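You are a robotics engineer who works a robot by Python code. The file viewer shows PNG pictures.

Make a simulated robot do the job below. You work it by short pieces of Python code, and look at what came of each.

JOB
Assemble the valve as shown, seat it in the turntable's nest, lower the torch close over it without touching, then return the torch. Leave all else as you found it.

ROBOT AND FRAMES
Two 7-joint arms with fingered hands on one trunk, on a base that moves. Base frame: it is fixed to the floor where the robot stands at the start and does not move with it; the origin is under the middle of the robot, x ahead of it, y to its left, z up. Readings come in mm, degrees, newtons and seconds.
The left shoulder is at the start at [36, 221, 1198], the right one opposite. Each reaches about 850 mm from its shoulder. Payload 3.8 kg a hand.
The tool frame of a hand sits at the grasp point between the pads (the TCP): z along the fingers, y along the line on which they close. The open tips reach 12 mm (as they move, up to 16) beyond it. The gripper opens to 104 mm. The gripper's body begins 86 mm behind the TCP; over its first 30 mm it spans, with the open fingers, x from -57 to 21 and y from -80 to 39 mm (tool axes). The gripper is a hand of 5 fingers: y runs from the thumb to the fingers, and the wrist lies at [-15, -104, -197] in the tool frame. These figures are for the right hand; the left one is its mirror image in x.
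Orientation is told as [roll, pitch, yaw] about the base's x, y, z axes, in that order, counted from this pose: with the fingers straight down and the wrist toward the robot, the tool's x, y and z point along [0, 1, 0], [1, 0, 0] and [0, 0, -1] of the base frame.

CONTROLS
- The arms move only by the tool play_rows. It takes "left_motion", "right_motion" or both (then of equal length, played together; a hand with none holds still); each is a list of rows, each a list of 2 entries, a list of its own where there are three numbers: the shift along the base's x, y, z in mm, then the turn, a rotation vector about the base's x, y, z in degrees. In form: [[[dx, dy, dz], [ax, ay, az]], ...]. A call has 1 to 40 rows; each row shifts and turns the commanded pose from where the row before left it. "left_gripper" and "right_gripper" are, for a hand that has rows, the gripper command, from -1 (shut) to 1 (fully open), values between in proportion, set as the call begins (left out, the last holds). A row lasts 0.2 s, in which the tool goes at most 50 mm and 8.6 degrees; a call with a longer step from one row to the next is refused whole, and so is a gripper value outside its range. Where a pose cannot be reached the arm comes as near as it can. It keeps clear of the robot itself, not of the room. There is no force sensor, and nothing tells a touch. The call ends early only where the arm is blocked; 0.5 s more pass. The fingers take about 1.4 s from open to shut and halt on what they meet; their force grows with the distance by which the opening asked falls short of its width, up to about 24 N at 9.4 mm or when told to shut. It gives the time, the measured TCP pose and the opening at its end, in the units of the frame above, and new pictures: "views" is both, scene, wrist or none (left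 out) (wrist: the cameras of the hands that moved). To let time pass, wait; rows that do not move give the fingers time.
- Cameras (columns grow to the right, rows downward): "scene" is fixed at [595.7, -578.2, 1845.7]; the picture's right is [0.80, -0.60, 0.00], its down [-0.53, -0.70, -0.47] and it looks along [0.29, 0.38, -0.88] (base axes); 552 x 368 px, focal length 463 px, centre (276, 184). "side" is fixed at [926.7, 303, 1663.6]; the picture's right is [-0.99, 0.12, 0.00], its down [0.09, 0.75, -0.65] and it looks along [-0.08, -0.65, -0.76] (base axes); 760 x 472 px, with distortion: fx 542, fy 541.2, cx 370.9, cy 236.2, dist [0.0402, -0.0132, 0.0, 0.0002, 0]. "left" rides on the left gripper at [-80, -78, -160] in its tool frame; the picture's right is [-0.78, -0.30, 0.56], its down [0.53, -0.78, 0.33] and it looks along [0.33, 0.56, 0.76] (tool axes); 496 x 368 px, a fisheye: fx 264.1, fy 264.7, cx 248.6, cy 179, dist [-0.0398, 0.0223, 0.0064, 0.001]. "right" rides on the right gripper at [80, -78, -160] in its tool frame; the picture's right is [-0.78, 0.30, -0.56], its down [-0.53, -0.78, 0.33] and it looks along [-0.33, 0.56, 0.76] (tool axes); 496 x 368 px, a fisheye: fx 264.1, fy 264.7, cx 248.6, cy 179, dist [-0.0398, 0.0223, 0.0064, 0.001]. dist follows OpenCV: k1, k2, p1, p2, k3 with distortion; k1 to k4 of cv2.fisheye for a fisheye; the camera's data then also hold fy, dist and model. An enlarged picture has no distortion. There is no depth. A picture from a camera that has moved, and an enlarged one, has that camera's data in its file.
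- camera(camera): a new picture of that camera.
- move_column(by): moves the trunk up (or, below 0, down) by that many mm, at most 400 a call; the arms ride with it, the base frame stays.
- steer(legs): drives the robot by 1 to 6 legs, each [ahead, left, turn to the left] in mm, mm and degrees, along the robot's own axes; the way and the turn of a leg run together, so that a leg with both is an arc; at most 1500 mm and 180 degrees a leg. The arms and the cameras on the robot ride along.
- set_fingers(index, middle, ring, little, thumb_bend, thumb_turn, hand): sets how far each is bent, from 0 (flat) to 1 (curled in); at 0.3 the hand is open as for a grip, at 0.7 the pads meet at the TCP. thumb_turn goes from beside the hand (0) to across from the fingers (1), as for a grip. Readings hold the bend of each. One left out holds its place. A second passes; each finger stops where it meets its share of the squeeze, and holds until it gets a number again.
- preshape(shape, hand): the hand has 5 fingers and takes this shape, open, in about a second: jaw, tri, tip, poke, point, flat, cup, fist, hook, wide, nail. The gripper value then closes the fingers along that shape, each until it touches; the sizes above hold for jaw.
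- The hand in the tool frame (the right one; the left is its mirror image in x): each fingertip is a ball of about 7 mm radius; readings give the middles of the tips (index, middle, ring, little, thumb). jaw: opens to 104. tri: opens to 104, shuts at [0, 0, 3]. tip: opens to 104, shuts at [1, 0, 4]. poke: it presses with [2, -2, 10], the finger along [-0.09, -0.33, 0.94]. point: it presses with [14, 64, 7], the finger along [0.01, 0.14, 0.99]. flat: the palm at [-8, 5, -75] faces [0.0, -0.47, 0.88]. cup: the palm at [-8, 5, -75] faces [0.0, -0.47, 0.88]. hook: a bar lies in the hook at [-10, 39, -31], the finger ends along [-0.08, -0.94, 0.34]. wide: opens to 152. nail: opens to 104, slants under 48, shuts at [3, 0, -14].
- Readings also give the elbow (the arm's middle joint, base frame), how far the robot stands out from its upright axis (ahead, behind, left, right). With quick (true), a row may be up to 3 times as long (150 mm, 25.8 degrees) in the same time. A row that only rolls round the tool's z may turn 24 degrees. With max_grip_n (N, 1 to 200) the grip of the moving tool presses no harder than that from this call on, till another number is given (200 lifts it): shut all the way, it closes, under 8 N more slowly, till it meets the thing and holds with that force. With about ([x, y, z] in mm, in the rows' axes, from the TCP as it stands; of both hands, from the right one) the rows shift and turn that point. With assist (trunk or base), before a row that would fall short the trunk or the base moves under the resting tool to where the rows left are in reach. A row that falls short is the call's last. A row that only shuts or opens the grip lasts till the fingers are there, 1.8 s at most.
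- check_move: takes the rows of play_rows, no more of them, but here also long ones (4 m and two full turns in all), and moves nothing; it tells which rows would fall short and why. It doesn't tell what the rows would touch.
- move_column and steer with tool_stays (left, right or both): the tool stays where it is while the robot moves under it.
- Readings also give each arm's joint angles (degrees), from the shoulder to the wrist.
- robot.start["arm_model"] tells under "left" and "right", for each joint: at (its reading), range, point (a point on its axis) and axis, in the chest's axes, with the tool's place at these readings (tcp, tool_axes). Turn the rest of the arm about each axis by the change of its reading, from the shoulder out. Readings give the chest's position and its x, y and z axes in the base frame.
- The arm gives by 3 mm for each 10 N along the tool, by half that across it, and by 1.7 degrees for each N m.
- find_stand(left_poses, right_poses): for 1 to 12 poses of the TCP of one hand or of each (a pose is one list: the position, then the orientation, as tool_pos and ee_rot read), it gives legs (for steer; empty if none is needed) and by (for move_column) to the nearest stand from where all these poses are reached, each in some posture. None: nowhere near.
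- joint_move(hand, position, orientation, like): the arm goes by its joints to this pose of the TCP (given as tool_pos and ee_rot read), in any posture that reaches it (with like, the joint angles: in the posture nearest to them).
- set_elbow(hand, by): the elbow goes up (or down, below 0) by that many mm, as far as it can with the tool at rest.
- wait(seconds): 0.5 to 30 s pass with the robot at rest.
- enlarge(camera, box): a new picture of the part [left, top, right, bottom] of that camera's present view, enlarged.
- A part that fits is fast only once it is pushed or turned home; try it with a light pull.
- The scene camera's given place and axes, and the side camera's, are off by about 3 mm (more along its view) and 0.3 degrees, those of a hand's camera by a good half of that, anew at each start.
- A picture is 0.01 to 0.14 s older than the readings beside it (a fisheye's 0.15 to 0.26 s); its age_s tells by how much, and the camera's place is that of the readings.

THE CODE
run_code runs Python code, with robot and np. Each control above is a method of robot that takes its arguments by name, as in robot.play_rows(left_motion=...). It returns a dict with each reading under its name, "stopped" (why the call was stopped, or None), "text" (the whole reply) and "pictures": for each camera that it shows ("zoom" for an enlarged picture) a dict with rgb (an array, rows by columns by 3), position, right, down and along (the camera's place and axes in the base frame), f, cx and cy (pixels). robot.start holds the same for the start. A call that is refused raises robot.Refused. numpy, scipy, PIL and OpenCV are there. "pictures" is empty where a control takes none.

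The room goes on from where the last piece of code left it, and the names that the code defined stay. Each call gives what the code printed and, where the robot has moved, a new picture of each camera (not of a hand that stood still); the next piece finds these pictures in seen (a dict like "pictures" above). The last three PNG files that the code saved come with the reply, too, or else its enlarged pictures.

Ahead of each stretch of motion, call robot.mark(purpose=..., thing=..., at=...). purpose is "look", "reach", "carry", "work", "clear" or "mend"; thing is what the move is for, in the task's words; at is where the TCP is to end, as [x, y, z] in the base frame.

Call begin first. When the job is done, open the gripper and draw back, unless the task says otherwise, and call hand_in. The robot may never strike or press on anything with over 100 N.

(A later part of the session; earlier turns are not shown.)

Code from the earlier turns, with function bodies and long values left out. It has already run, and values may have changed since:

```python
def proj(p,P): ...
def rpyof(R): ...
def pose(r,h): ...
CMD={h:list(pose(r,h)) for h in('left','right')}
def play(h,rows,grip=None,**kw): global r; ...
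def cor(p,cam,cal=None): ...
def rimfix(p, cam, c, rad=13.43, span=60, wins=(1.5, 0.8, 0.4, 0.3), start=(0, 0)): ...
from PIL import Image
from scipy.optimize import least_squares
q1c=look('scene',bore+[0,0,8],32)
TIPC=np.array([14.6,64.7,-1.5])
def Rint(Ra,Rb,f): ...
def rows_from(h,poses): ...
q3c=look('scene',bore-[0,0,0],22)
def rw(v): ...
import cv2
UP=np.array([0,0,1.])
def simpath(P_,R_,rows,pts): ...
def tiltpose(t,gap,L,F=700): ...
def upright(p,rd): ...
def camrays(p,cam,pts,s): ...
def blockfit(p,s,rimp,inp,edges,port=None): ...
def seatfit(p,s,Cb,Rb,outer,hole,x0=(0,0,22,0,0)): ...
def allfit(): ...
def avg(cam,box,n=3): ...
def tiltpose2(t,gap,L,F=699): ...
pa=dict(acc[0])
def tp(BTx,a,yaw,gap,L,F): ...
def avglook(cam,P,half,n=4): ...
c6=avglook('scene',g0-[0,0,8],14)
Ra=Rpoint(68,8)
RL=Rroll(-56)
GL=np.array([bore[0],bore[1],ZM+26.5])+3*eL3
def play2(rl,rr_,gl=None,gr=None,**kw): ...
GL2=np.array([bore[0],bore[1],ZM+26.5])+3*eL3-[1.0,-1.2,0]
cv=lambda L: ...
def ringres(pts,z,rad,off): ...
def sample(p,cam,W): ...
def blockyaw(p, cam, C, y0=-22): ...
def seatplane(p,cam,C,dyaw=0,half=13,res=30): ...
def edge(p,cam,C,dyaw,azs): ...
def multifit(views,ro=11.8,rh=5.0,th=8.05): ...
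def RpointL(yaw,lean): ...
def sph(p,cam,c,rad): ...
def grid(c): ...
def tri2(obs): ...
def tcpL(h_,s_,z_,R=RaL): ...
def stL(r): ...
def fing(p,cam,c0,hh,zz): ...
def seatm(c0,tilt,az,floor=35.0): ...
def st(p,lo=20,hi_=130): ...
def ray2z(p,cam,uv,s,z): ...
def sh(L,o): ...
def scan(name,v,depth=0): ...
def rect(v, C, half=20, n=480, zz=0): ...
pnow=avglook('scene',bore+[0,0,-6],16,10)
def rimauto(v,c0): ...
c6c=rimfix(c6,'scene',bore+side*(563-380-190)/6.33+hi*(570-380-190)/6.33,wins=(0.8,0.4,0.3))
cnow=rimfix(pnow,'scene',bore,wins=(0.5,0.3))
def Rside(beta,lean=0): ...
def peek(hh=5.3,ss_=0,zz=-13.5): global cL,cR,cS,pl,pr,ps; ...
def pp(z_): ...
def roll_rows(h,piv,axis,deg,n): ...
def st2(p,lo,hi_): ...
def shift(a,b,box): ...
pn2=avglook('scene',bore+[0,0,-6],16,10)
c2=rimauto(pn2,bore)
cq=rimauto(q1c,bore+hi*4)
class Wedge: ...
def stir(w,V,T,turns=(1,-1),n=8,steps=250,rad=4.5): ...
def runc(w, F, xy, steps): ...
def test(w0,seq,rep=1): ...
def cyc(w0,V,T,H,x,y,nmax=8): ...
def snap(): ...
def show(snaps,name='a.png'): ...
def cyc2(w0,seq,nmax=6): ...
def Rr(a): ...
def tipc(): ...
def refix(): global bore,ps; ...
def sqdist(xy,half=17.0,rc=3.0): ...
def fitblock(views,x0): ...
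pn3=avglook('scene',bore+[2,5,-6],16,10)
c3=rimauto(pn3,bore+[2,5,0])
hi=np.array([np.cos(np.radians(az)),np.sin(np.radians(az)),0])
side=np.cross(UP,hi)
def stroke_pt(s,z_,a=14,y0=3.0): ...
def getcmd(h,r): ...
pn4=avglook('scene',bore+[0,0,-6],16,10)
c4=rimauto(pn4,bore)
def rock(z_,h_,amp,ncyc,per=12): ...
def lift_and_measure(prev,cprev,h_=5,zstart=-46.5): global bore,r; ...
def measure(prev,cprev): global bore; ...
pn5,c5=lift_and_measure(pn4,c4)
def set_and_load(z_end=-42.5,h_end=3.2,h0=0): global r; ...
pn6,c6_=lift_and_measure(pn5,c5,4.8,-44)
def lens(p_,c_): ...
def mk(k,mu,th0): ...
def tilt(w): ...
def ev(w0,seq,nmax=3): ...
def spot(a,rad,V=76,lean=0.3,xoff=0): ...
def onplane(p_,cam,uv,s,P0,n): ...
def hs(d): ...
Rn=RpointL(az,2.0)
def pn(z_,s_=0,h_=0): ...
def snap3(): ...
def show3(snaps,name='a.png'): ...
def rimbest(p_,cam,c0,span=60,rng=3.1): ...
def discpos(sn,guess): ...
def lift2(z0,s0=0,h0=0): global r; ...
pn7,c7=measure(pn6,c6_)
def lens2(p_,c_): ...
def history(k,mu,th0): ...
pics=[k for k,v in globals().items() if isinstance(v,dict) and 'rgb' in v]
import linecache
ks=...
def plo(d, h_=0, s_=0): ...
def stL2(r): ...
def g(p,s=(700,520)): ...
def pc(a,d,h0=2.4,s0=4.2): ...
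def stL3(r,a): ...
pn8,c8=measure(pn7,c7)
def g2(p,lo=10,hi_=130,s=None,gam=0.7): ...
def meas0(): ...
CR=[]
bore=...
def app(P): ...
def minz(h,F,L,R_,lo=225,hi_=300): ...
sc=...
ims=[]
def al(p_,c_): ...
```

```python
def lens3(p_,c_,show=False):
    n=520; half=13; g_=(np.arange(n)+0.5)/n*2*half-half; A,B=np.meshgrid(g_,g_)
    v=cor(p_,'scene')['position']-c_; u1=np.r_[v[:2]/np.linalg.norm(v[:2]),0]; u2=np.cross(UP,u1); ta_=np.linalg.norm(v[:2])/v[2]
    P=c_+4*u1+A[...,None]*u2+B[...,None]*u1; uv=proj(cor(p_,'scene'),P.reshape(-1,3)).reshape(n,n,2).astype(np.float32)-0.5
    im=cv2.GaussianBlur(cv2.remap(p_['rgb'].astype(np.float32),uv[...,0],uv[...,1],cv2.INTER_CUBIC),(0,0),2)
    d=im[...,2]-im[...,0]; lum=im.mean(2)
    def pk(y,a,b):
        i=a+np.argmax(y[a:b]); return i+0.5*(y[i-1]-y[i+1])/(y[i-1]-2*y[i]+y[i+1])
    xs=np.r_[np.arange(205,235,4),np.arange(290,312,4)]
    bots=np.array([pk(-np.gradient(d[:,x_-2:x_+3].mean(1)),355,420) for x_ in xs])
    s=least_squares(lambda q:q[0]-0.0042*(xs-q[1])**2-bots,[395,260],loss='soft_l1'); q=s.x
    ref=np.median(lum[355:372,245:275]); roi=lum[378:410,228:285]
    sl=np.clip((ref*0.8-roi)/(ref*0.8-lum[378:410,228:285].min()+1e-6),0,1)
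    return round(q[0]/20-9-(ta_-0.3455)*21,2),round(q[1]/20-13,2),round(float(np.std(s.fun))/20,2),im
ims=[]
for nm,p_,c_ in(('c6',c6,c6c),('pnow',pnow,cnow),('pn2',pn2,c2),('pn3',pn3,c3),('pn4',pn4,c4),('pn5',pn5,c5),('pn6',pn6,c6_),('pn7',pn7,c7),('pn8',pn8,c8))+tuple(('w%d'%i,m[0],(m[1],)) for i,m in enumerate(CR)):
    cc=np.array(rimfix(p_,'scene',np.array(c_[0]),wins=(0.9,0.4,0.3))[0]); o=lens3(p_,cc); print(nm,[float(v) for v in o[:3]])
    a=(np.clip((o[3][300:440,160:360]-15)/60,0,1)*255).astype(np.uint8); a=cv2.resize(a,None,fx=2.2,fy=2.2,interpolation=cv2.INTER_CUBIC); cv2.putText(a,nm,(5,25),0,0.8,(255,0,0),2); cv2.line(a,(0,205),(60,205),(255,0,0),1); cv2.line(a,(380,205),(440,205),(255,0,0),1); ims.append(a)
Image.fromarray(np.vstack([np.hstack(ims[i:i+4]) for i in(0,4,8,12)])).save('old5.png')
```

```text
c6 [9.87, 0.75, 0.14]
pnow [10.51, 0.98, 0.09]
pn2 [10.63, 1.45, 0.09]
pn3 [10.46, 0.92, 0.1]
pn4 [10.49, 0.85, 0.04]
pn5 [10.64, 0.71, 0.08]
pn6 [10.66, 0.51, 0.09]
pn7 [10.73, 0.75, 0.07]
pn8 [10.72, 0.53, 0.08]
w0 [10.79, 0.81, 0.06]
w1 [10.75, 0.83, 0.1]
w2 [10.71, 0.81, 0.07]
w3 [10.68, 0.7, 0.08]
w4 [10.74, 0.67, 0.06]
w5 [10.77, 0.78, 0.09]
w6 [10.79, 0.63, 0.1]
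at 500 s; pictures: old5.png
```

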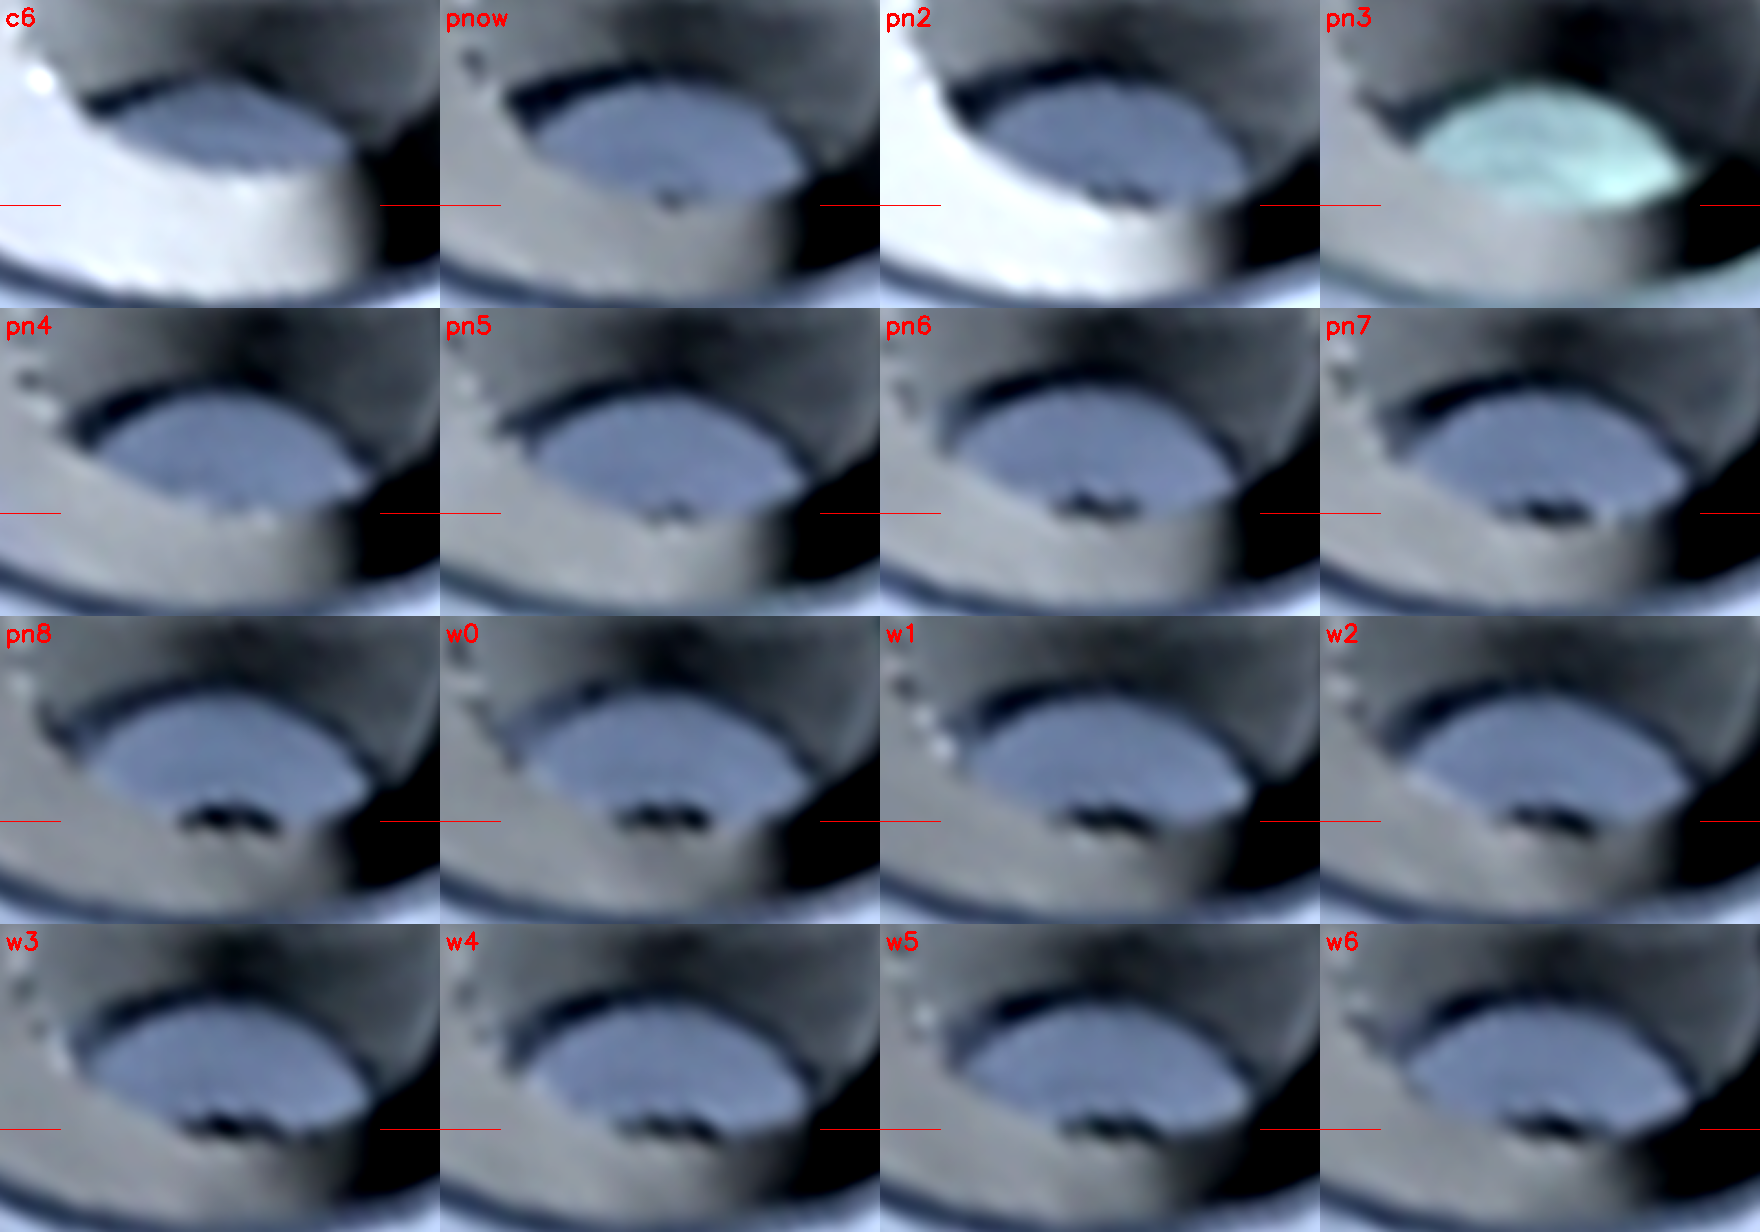

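```python
def seatpts(th,ro,cy,rad,lev,n=120,c_=None,h_=hi,s_=side):
    ax_,ay=np.sin(np.radians(th)),np.sin(np.radians(ro)); a=-ax_*h_+ay*s_+np.sqrt(1-ax_**2-ay**2)*UP
    e1=h_-(h_@a)*a; e1/=np.linalg.norm(e1); e2=np.cross(a,e1)
    C=c_+cy*s_+UP*(-35+12*np.sqrt(1-a[2]**2)+4*a[2]); t=np.linspace(0,2*np.pi,n)
    return C+lev*a+rad*(np.cos(t)[:,None]*e1+np.sin(t)[:,None]*e2)
def appxy(p_,c_,P,C0,half,n):
    cam=cor(p_,'scene')['position']; t=(c_[2]-cam[2])/(P[:,2]-cam[2]); Q=cam+(P-cam)*t[:,None]-C0
    return np.c_[Q@side,Q@hi]*n/(2*half)+n/2
avg=np.mean([rect(m[0],m[1]+hi*4,13,780).astype(float) for m in CR]+[rect(pn8,c8[0]+hi*4,13,780).astype(float)],0).astype(np.uint8)
p_,c_=CR[-1][0],CR[-1][1]; ims=[]
for ro in(-9,0,9):
    im=avg.copy()
    for rad,lev,col in((5.2,3.85,(255,0,0)),(11.85,3.85,(0,255,0)),(5.0,-4,(255,255,0))):
        cv2.polylines(im,[(appxy(p_,c_,seatpts(21,ro,0,rad,lev,c_=c_),c_+hi*4,13,780)*16).astype(np.int32)],False,col,1,cv2.LINE_AA,4)
    cv2.putText(im,str(ro),(5,25),0,0.8,(255,0,0),2); ims.append(im)
Image.fromarray(np.vstack([np.hstack([avg,ims[0]]),np.hstack(ims[1:])])).save('fit.png')
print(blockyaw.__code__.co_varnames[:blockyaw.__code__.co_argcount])
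```

```text
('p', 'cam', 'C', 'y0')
at 500 s; pictures: fit.png
```

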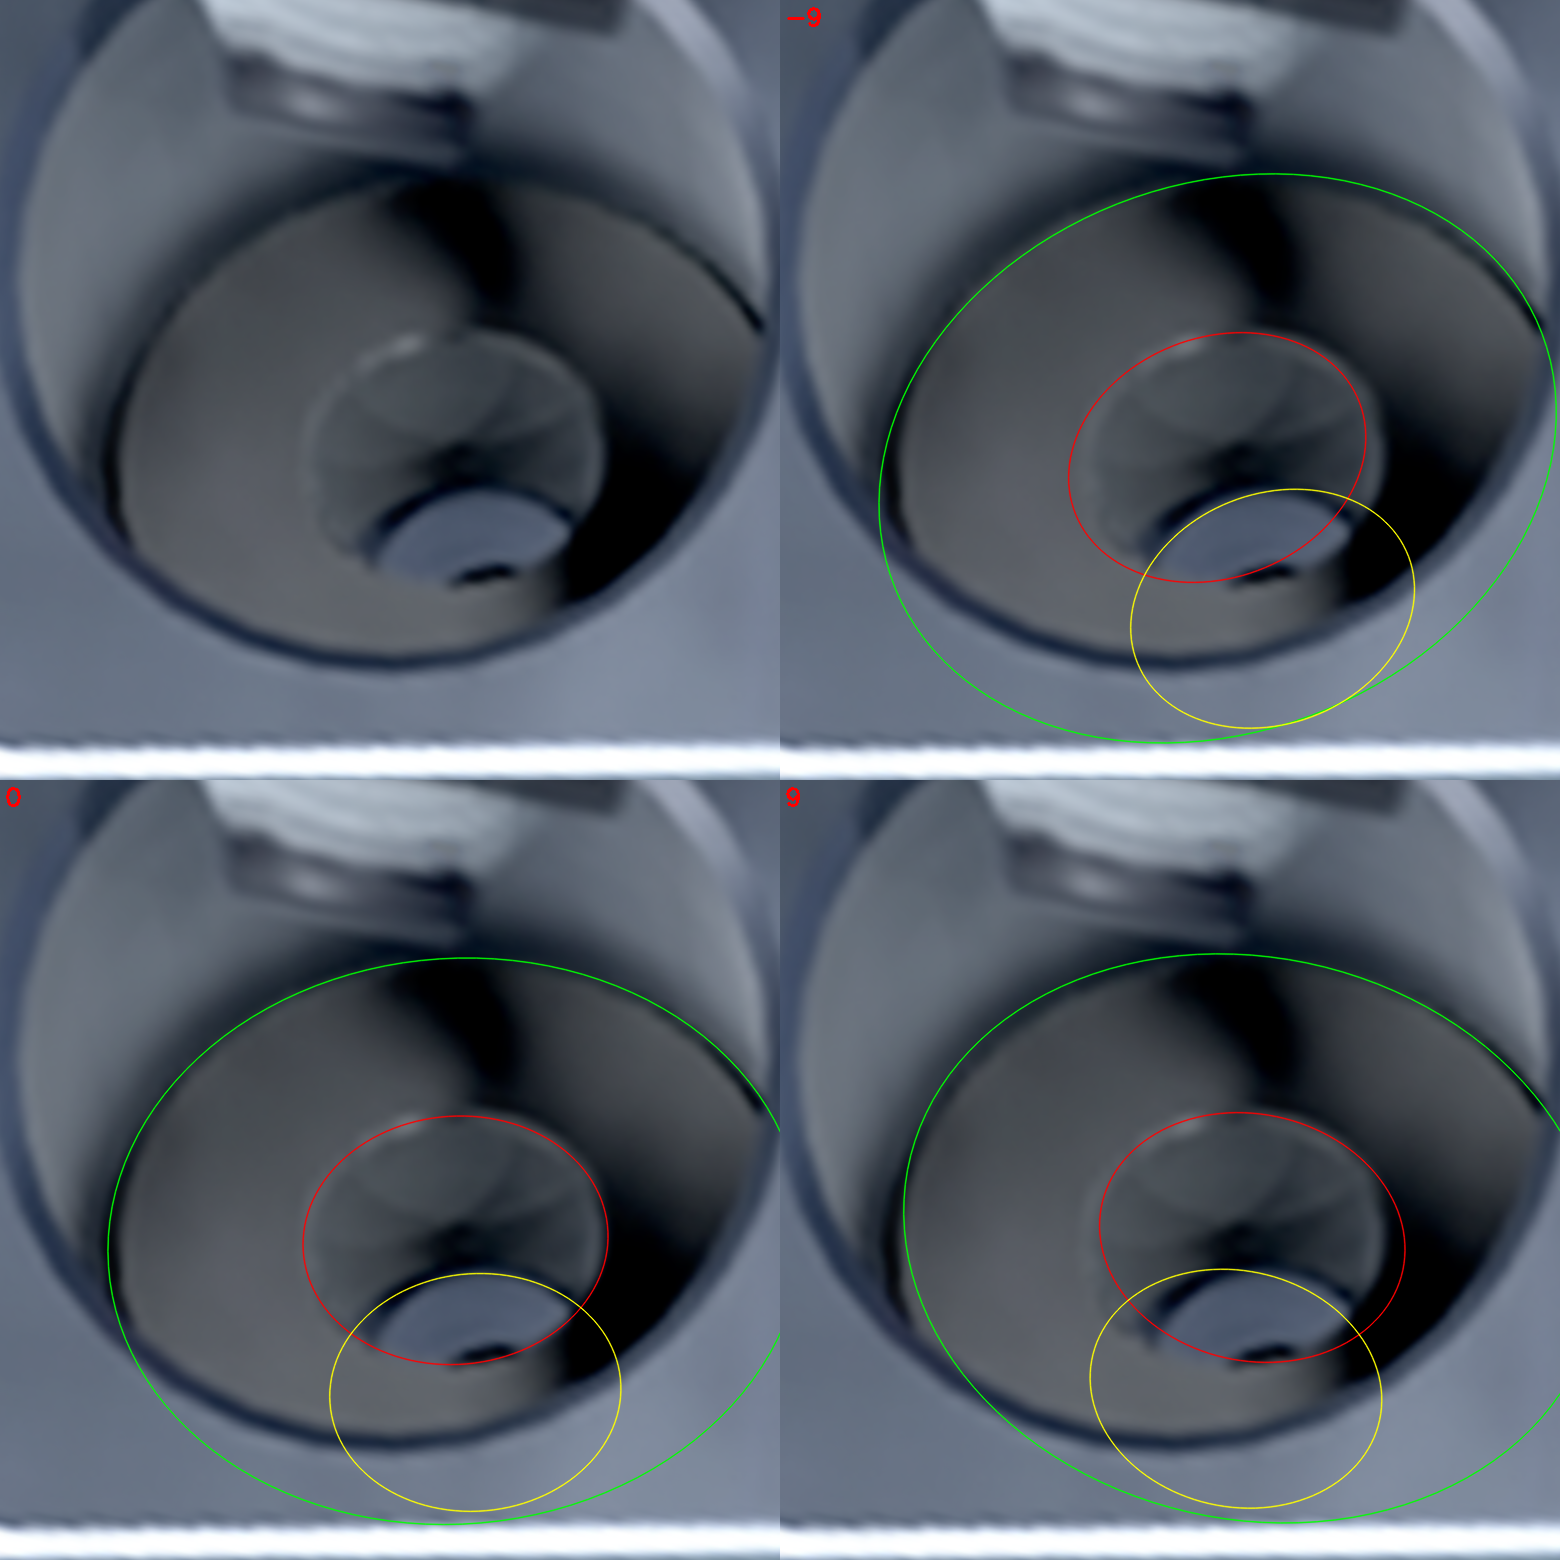

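```python
t0=tipc(); Rc=CMD['left'][1].copy(); print(t0)
poses=[]
for f,tt in ((0.3,(-4,0.2,16)),(0.65,(-0.5,0.3,9)),(0.9,(2,0.3,1)),(1,(3.2,0.3,-6))):
    Rf=Rint(Rc,Rn,f); poses.append((tcpL(*tt,Rf),Rf))
poses+=[(pn(z_),Rn) for z_ in (-11,-14,-17,-21,-26,-30,-34,-36.5,-38.5,-39.5,-40)]
robot.mark(purpose='mend',thing='tilted seat in the valve block',at=[float(v) for v in poses[-1][0]])
r=play('left',rows_from('left',poses)); stL(r)
BX=None
def mon():
    return avglook('right',bore+[0,0,4],22,3)
M0=mon(); ps=avglook('scene',bore,24,4)
Image.fromarray(np.hstack([g(ps,(828,552)),g(M0,(552,552))])).save('hold0.png')
```

```text
[-4.72  1.03 20.  ]
t 503.2 stop None | cmd [ 696.61 -186.35  815.67] [   0.58   10.05 -115.56] | read [ 698.6 -187.   835. ] [0.7, 5.5, -116.1] gap 95.8
 tips [[-15.5, 61.6, 0.6], [9.6, -6.7, -57.1], [25.5, -10.1, -62.9], [37.0, -10.2, -66.5], [-17.9, 31.7, -27.5]] q [44.8, 9.0, -71.5, 66.7, 68.3, -57.0, -49.5]
 defl hi/side/z [-0.3  2.1 19.3] rot about hi/side/z [ 0.1 -4.5 -0.6] | tip read [ -0.2  -0.3 -17. ] rigid [  2.4   0.6 -15.7] F~ 64 bend None
at 503 s; pictures: scene, left, side, hold0.png
```

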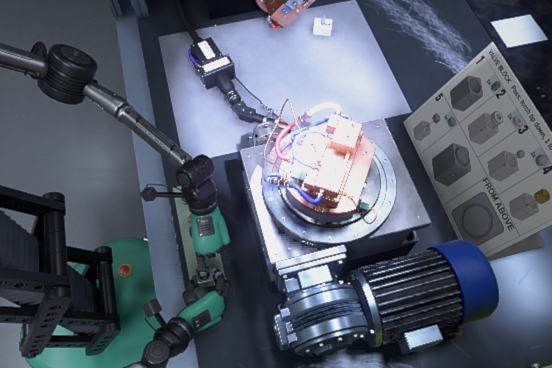

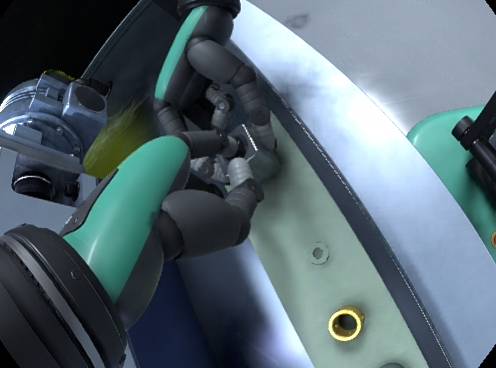

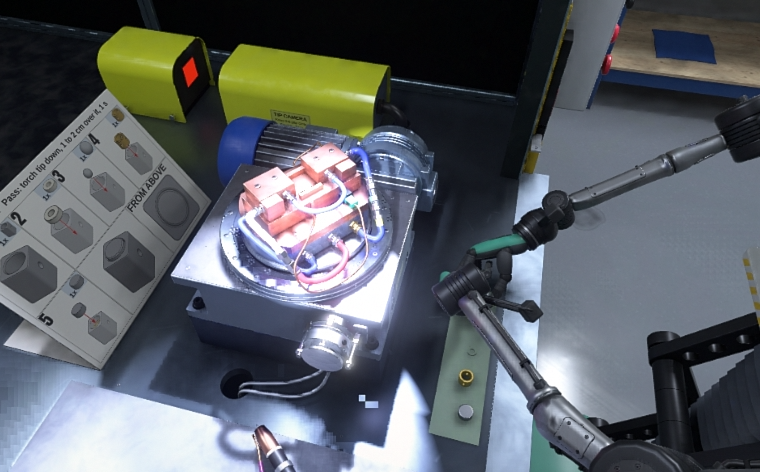

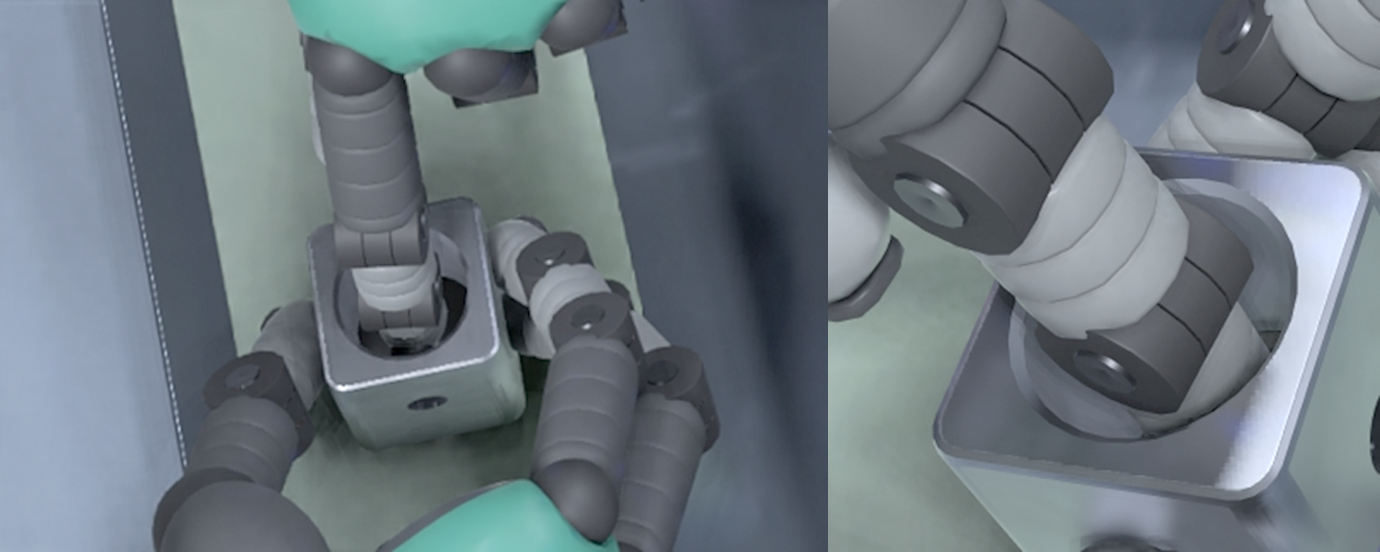

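```python
r=robot.wait(seconds=10); stL(r); print(r['left_fingertips'][0],r['right_tool_pos'])
M1=mon()
Image.fromarray(np.hstack([g(M1,(744,744)),cv2.resize(np.clip(128+3*(M1['rgb'].astype(float)-M0['rgb']),0,255).astype(np.uint8),(744,744))])).save('hold1.png')
```

```text
defl hi/side/z [ 5.3  3.3 18.9] rot about hi/side/z [-0.1 -5.7 -1. ] | tip read [  6.7   4.6 -17. ] rigid [  8.    1.3 -14.7] F~ 63 bend None
[-11.3, 62.9, 1.4] [659.2, -240.5, 826.8]
at 504 s; pictures: scene, right, left, side, hold1.png
```

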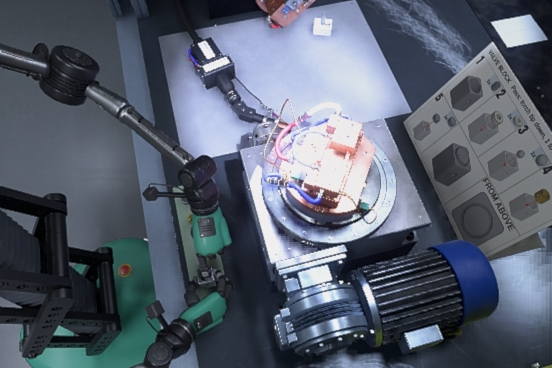

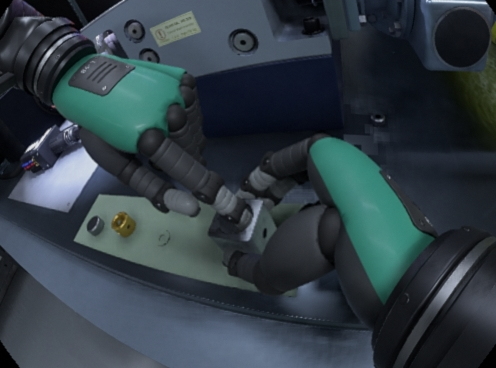

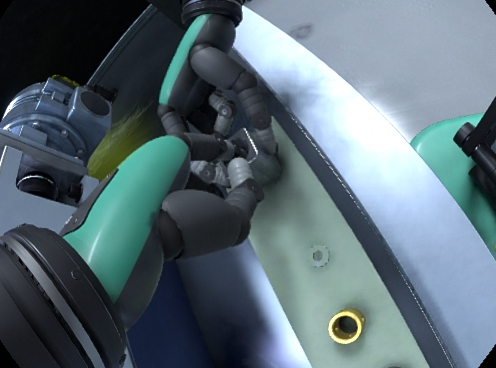

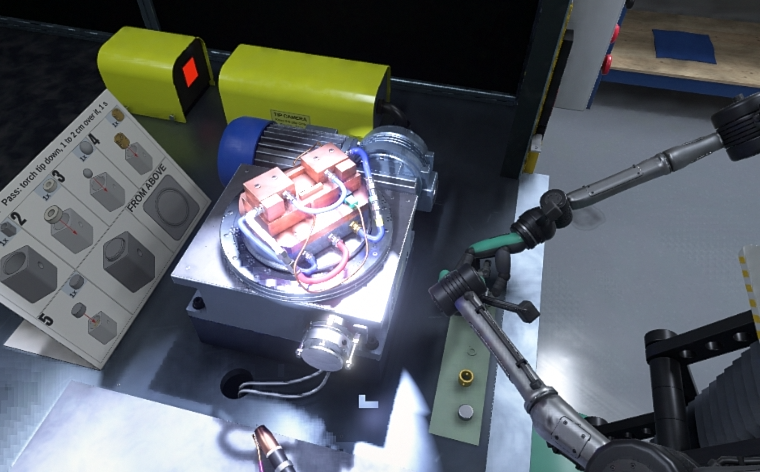

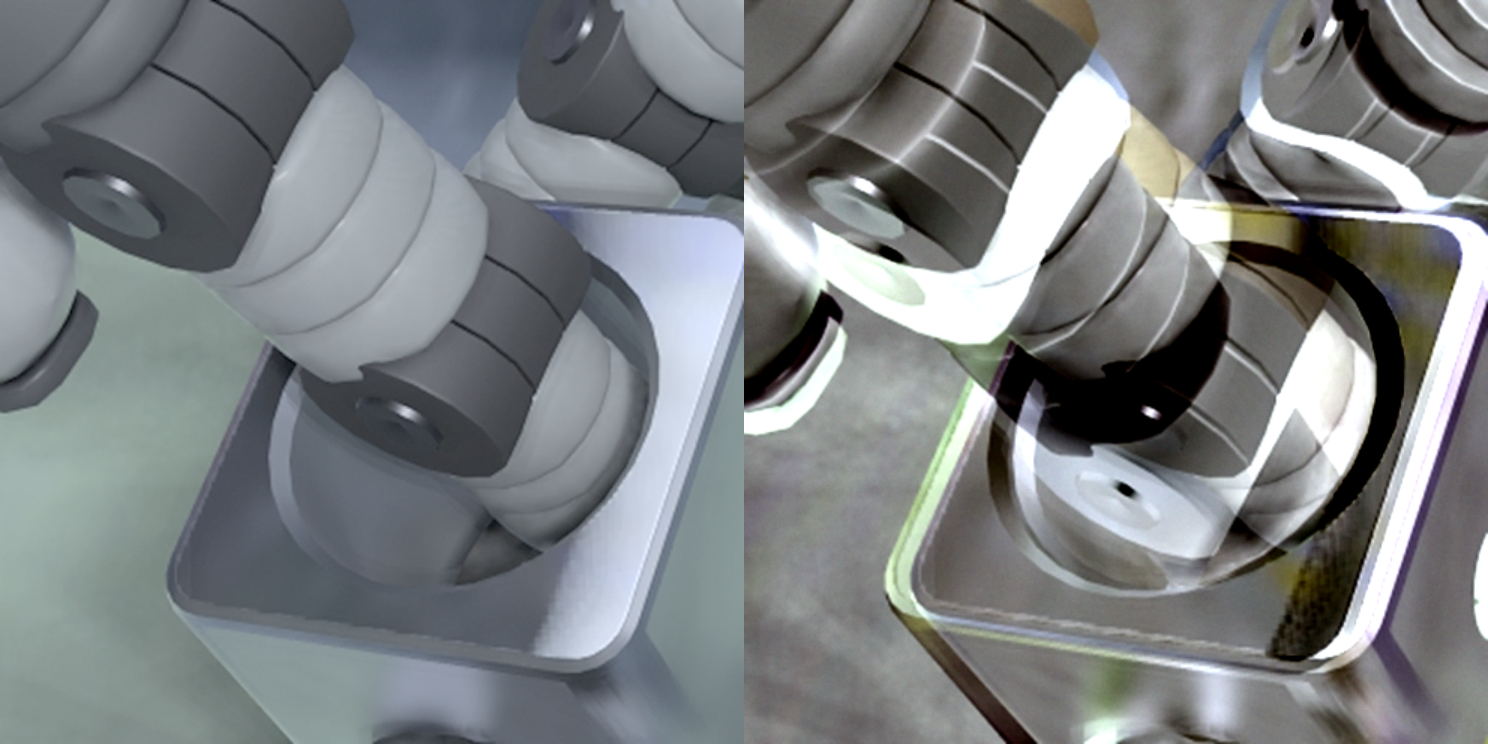

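```python
print(r['text'])
c_=rimauto(avglook('scene',bore,20,6),bore+hi*3+side*1); print(c_,(c_[0]-bore)@hi,(c_[0]-bore)@side)
ps=avglook('scene',c_[0],20,4); Image.fromarray(g2(ps,0,150,2.5)).save('hold2.png')
```

```text
clock: 504.5
left_tool_pos: [697.3, -192.6, 834.6]
left_ee_rot: [0.5, 4.3, -116.6]
left_finger_gap: 0.0
left_shape: point
left_bend: [0.27, 1.0, 1.0, 1.0, 0.99, 0.87]
left_fingertips: [[-11.3, 62.9, 1.4], [9.6, -6.7, -57.1], [25.5, -10.1, -62.9], [37.0, -10.2, -66.5], [-17.9, 31.7, -27.5]]
left_joint angles: [44.2, 9.5, -70.6, 67.2, 69.4, -56.8, -51.1]
left_elbow: [649.2, 185.7, 1117.2]
right_tool_pos: [659.2, -240.5, 826.8]
right_ee_rot: [55.4, -0.4, -24.5]
right_finger_gap: 27.6
right_shape: tri
right_bend: [0.59, 0.6, 1.0, 1.0, 0.57, 1.0]
right_fingertips: [[8.8, 21.5, 4.5], [-8.0, 21.3, 4.1], [-24.9, -5.3, -64.5], [-36.5, -5.4, -70.5], [0.3, -22.2, 1.6]]
right_joint angles: [-6.9, 43.2, -29.5, 89.3, 122.8, -19.0, -29.1]
right_elbow: [213.0, -343.7, 1098.3]
trunk travel left (down, up): [-393.0, 64.0]
robot x, y, heading: [352.2, 44.8, -21.3]
stands out: [482.0, 373.0, 363.0, 488.0]
chest position: [328.5, 51.7, 1322.5]
chest axes: [[0.9301, -0.3671, -0.0126], [0.3671, 0.9302, 0.0003], [0.0116, -0.0049, 0.9999]]
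stopped (left hand): the arm was blocked; the commanded pose is now the measured one
(array([ 658.76, -238.76,  845.34]), np.float64(0.011739741598359662)) 2.6130557631279028 2.2030140944062055
at 504 s; pictures: hold2.png
```

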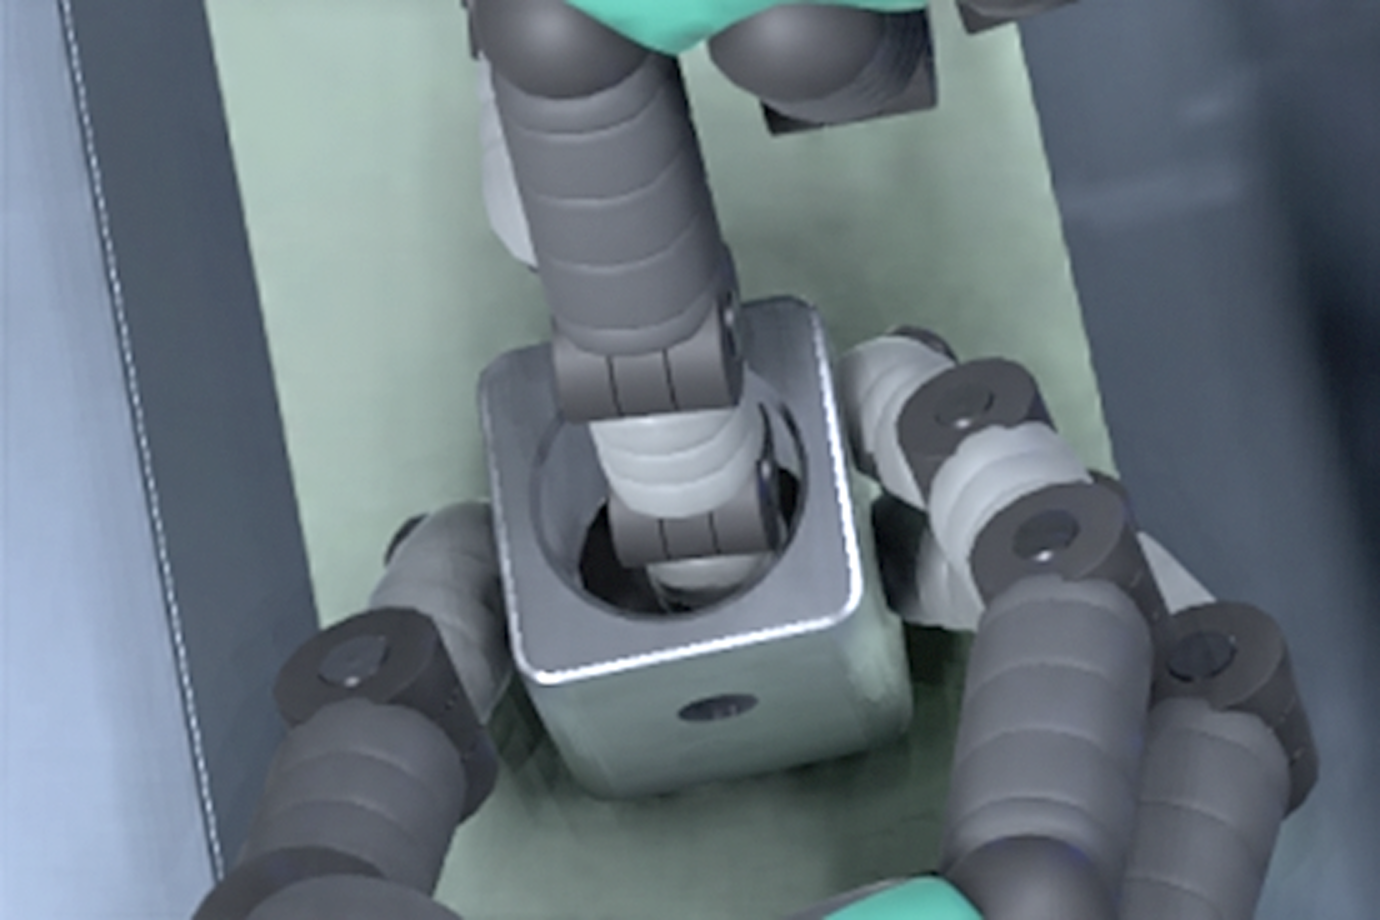

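```python
for h in('left','right'):
    P_,R_=pose(r,h); CMD[h]=[P_.copy(),R_.copy()]
bore=c_[0].copy(); print(tipc())
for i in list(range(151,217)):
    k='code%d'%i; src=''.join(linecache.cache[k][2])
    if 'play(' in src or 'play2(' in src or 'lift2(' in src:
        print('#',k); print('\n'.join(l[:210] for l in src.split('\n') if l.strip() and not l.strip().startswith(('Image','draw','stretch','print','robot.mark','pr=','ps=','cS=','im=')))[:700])
print(RL,rpyof(RL),GL,GL2,Ra,rpyof(Ra))
```

```text
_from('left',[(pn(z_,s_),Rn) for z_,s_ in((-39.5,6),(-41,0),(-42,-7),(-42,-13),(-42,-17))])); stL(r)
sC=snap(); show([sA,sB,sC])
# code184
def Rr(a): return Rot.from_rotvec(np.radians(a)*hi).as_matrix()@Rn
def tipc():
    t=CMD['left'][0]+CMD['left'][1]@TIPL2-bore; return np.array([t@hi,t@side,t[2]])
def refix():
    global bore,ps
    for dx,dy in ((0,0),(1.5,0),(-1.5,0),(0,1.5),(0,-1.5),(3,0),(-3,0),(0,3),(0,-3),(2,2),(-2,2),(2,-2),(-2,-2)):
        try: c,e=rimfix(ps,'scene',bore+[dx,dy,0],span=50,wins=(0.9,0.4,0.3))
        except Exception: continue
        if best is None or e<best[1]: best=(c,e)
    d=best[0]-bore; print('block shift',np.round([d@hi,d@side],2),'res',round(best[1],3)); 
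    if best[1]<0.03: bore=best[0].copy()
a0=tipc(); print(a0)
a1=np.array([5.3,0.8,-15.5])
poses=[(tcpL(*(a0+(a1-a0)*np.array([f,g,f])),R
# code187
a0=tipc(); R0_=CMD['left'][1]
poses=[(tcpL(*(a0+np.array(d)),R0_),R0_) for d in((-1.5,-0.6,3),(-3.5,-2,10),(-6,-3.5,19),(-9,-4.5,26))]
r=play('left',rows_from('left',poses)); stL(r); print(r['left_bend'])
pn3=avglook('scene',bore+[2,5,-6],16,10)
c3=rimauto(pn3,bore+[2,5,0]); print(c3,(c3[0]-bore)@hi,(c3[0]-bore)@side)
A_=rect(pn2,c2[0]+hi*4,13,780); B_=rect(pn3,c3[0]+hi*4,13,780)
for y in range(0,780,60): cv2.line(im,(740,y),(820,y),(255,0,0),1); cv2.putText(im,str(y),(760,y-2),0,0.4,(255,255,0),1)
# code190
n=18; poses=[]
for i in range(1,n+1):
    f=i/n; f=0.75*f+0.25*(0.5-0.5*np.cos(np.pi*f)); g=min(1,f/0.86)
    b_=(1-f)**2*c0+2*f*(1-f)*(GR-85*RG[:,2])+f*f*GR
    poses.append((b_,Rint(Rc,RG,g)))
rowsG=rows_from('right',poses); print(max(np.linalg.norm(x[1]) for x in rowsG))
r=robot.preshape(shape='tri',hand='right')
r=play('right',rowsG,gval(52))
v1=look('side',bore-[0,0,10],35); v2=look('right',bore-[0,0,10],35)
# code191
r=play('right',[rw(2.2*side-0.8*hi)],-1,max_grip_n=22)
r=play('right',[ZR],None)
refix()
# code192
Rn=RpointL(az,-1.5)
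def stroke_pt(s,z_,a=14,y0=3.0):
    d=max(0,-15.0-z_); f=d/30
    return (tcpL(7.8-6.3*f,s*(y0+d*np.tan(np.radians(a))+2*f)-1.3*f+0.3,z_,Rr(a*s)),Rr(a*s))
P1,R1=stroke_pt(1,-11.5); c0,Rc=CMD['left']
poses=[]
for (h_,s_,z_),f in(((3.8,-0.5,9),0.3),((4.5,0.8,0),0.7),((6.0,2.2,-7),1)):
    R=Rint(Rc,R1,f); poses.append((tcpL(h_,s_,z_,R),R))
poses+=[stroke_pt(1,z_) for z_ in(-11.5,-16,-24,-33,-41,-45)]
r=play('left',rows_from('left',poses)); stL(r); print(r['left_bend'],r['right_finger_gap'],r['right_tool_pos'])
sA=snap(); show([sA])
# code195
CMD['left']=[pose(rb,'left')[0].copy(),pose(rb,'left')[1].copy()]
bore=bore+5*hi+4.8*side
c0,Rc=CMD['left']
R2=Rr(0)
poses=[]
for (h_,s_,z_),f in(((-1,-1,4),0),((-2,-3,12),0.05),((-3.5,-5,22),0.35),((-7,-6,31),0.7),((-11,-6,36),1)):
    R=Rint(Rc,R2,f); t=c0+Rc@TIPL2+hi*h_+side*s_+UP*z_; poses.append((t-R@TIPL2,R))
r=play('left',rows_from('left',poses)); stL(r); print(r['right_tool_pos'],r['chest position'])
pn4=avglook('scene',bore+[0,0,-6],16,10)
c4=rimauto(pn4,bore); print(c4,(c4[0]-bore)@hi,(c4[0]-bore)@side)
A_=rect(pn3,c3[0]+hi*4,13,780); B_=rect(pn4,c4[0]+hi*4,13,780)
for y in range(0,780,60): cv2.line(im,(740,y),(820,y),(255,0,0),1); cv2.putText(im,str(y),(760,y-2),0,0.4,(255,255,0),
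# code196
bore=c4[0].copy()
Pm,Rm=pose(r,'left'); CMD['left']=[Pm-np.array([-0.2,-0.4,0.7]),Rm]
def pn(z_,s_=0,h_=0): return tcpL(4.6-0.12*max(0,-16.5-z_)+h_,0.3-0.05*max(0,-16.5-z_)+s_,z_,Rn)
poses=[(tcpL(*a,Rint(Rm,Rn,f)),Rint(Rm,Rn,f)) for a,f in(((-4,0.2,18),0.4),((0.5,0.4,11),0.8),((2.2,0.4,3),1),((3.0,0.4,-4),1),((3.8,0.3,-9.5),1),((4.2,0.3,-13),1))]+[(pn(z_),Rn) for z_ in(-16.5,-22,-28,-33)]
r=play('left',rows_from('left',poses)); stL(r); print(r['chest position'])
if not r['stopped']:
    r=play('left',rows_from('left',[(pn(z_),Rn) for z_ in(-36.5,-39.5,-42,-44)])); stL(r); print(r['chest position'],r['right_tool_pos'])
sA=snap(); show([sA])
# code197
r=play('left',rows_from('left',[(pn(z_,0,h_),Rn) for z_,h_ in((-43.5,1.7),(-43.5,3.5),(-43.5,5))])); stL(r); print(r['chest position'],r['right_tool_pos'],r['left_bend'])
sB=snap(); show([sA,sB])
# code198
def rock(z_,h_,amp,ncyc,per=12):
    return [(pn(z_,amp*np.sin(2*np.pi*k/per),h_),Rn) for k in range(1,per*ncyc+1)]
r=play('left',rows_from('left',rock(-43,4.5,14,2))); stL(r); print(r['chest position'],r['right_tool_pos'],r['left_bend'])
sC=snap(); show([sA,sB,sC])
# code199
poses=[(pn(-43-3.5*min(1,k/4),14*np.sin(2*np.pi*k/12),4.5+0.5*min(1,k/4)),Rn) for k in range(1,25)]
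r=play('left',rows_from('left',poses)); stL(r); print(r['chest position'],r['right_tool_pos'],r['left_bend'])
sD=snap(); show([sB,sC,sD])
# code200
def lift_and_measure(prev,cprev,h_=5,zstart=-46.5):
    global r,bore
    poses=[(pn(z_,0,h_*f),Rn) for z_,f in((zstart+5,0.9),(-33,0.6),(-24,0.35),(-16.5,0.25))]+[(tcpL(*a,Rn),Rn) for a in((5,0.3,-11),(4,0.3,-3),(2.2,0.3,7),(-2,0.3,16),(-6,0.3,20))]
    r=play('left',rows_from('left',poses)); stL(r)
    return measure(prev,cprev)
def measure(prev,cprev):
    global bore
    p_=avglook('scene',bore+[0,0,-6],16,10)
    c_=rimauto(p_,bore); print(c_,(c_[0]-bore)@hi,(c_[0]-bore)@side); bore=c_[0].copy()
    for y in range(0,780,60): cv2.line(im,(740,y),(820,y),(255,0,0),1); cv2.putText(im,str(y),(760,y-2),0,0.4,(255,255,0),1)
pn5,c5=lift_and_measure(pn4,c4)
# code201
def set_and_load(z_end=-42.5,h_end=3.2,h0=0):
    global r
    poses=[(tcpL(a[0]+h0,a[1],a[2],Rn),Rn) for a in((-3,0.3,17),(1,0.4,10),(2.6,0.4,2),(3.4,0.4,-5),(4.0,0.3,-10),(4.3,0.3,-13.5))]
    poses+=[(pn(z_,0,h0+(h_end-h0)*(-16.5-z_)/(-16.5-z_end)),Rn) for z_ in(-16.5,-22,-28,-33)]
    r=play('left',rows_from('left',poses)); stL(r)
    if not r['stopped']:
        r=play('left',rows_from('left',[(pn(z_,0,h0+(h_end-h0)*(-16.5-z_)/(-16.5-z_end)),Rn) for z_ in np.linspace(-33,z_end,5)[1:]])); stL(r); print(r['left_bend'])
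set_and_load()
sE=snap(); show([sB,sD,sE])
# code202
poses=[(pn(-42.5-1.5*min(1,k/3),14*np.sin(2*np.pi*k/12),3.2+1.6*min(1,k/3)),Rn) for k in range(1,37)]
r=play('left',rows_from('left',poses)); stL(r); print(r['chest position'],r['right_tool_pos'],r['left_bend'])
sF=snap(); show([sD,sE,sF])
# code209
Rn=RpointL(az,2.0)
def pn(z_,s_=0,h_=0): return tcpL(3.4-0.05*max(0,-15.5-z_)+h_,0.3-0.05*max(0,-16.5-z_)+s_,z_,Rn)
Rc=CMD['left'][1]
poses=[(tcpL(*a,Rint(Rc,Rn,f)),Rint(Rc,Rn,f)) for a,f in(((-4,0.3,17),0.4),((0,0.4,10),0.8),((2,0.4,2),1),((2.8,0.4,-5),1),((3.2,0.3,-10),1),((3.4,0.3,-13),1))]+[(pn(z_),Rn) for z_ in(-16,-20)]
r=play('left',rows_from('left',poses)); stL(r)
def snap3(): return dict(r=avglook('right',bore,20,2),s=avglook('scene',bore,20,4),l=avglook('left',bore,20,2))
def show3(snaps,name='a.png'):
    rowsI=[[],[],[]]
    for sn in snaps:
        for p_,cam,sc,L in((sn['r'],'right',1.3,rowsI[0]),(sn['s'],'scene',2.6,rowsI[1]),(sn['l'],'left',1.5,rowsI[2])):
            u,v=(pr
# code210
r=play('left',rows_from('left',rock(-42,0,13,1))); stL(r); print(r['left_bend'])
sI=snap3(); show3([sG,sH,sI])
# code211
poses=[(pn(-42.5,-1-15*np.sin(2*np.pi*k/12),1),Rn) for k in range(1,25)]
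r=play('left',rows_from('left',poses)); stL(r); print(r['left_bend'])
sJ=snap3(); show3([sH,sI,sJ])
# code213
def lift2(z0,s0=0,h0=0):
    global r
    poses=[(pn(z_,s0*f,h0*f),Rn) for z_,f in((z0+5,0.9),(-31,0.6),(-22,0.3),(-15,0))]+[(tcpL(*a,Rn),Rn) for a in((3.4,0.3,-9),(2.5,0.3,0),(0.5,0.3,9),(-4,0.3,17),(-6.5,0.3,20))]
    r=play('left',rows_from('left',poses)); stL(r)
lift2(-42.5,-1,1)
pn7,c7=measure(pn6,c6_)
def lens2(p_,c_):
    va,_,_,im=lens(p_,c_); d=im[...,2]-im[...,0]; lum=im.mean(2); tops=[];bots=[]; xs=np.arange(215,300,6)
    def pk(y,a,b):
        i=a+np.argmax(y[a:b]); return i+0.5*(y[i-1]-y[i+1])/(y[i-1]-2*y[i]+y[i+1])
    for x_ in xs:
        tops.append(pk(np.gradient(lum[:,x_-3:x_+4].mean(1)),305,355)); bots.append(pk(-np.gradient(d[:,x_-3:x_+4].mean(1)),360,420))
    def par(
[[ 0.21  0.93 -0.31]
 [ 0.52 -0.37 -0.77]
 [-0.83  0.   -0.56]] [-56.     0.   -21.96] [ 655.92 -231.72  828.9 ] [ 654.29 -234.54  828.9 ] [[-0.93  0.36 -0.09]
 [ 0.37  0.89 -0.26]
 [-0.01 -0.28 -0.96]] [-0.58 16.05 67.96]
at 504 s; pictures: none, as the robot has not moved
```

```python
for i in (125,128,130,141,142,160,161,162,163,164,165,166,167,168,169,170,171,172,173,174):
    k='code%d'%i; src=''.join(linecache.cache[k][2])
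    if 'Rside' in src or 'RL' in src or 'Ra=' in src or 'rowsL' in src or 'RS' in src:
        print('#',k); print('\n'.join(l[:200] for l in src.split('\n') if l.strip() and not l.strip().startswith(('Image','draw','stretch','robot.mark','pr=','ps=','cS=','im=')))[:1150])
print(tipc(),TIPC)
```

```text
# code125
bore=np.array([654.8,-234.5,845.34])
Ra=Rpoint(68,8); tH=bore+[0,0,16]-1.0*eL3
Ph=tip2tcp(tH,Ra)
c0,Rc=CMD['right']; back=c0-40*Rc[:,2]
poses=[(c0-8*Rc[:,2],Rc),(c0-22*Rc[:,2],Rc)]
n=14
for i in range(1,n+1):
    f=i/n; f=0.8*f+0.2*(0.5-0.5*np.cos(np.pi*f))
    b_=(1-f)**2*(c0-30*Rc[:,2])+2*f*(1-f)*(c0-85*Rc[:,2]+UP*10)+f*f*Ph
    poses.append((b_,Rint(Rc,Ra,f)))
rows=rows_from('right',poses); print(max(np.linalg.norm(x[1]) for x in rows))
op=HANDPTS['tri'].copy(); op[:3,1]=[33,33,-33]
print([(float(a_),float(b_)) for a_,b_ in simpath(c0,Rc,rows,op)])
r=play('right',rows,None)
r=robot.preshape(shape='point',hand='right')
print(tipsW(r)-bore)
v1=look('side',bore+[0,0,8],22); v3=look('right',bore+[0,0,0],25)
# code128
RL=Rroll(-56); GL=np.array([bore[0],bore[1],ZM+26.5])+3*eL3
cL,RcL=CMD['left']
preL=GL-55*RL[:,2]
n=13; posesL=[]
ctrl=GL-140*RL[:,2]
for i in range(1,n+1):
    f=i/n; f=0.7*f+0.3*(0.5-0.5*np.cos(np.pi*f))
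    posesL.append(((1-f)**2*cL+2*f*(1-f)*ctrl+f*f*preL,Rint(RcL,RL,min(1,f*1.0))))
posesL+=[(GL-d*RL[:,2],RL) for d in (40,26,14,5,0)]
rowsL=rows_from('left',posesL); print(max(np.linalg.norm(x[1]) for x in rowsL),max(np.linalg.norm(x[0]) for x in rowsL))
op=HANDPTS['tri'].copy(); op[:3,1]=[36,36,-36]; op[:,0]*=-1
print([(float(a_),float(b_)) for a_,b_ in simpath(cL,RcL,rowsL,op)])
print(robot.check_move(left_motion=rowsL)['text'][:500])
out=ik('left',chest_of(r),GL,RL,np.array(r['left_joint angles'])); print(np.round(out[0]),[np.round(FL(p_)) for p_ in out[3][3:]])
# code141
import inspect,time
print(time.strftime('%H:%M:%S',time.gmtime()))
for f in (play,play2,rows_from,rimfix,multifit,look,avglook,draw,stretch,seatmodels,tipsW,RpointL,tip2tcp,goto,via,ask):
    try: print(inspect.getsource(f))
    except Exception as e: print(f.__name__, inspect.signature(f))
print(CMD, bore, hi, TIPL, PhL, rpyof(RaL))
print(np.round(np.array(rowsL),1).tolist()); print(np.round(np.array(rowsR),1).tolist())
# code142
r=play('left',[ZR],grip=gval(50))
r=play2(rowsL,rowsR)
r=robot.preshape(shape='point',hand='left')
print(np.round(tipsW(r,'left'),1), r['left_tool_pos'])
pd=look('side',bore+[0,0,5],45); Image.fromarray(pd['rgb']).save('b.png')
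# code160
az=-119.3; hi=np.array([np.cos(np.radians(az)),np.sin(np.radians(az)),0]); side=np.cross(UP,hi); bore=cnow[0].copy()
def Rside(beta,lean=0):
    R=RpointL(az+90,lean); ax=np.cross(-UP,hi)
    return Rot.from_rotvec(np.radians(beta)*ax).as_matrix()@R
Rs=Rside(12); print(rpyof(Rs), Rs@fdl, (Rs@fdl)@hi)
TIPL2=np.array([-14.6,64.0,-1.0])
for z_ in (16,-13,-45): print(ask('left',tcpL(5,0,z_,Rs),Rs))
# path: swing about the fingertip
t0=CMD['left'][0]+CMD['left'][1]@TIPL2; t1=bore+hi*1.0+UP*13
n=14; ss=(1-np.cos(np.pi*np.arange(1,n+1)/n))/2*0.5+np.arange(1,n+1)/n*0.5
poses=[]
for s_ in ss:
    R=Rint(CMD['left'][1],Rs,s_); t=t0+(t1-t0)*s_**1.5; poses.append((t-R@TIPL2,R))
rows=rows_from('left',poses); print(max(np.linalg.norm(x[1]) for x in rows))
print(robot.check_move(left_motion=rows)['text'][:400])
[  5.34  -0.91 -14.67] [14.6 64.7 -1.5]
at 504 s; pictures: none, as the robot has not moved
```

```python
Rc=CMD['left'][1].copy(); t0=tipc(); poses=[]
for f,tt in ((0.05,(t0[0]-1.5,t0[1]+0.3,-11)),(0.3,(2,0,-4)),(0.6,(0.5,0,6)),(0.85,(-4,0,16)),(1,(-12,0,24))):
    Rf=Rint(Rc,Rn,f); poses.append((tcpL(*tt,Rf),Rf))
robot.mark(purpose='mend',thing='tilted seat in the valve block',at=[float(v) for v in poses[-1][0]])
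r=play('left',rows_from('left',poses)); stL(r)
def meas3(n=14):
    global bore
    p_=avglook('scene',bore+[0,0,-6],16,n); c_=np.array(rimauto(p_,bore)[0]); d=c_-bore; bore=c_.copy()
    o=lens3(p_,c_); print('shift',round(d@hi,1),round(d@side,1),'rim',[float(v) for v in o[:3]],'tilt',round(22-(o[0]-10.57)/0.16,1))
    return p_,c_,o
MM=[meas3()]
print('yaw',blockyaw(MM[-1][0],'scene',bore,-24))
Image.fromarray(np.hstack([avg,rect(MM[-1][0],MM[-1][1]+hi*4,13,780)])).save('cmp.png')
```

```text
t 506.6 stop None | cmd [ 704.38 -177.25  879.67] [   0.58   10.05 -115.56] | read [ 705.  -177.1  879.6] [0.8, 11.3, -115.5] gap 0.0
 tips [[-14.3, 63.2, -0.5], [9.6, -6.7, -57.1], [25.5, -10.1, -62.9], [37.0, -10.2, -66.5], [-17.9, 31.7, -27.5]] q [48.7, 12.0, -72.1, 76.1, 64.1, -65.3, -39.3]
 defl hi/side/z [-0.4  0.5 -0.1] rot about hi/side/z [0.2 1.3 0. ] | tip read [-13.5   0.9  22.2] rigid [-12.6   0.6  22.5] F~ 0 bend None
shift -0.2 -0.3 rim [10.75, 0.76, 0.14] tilt 20.9
yaw [(-24.5, 1742), (-24.4, 25), (-24.8, 125), (-24.5, 1132)]
at 507 s; pictures: scene, left, side, cmp.png
```

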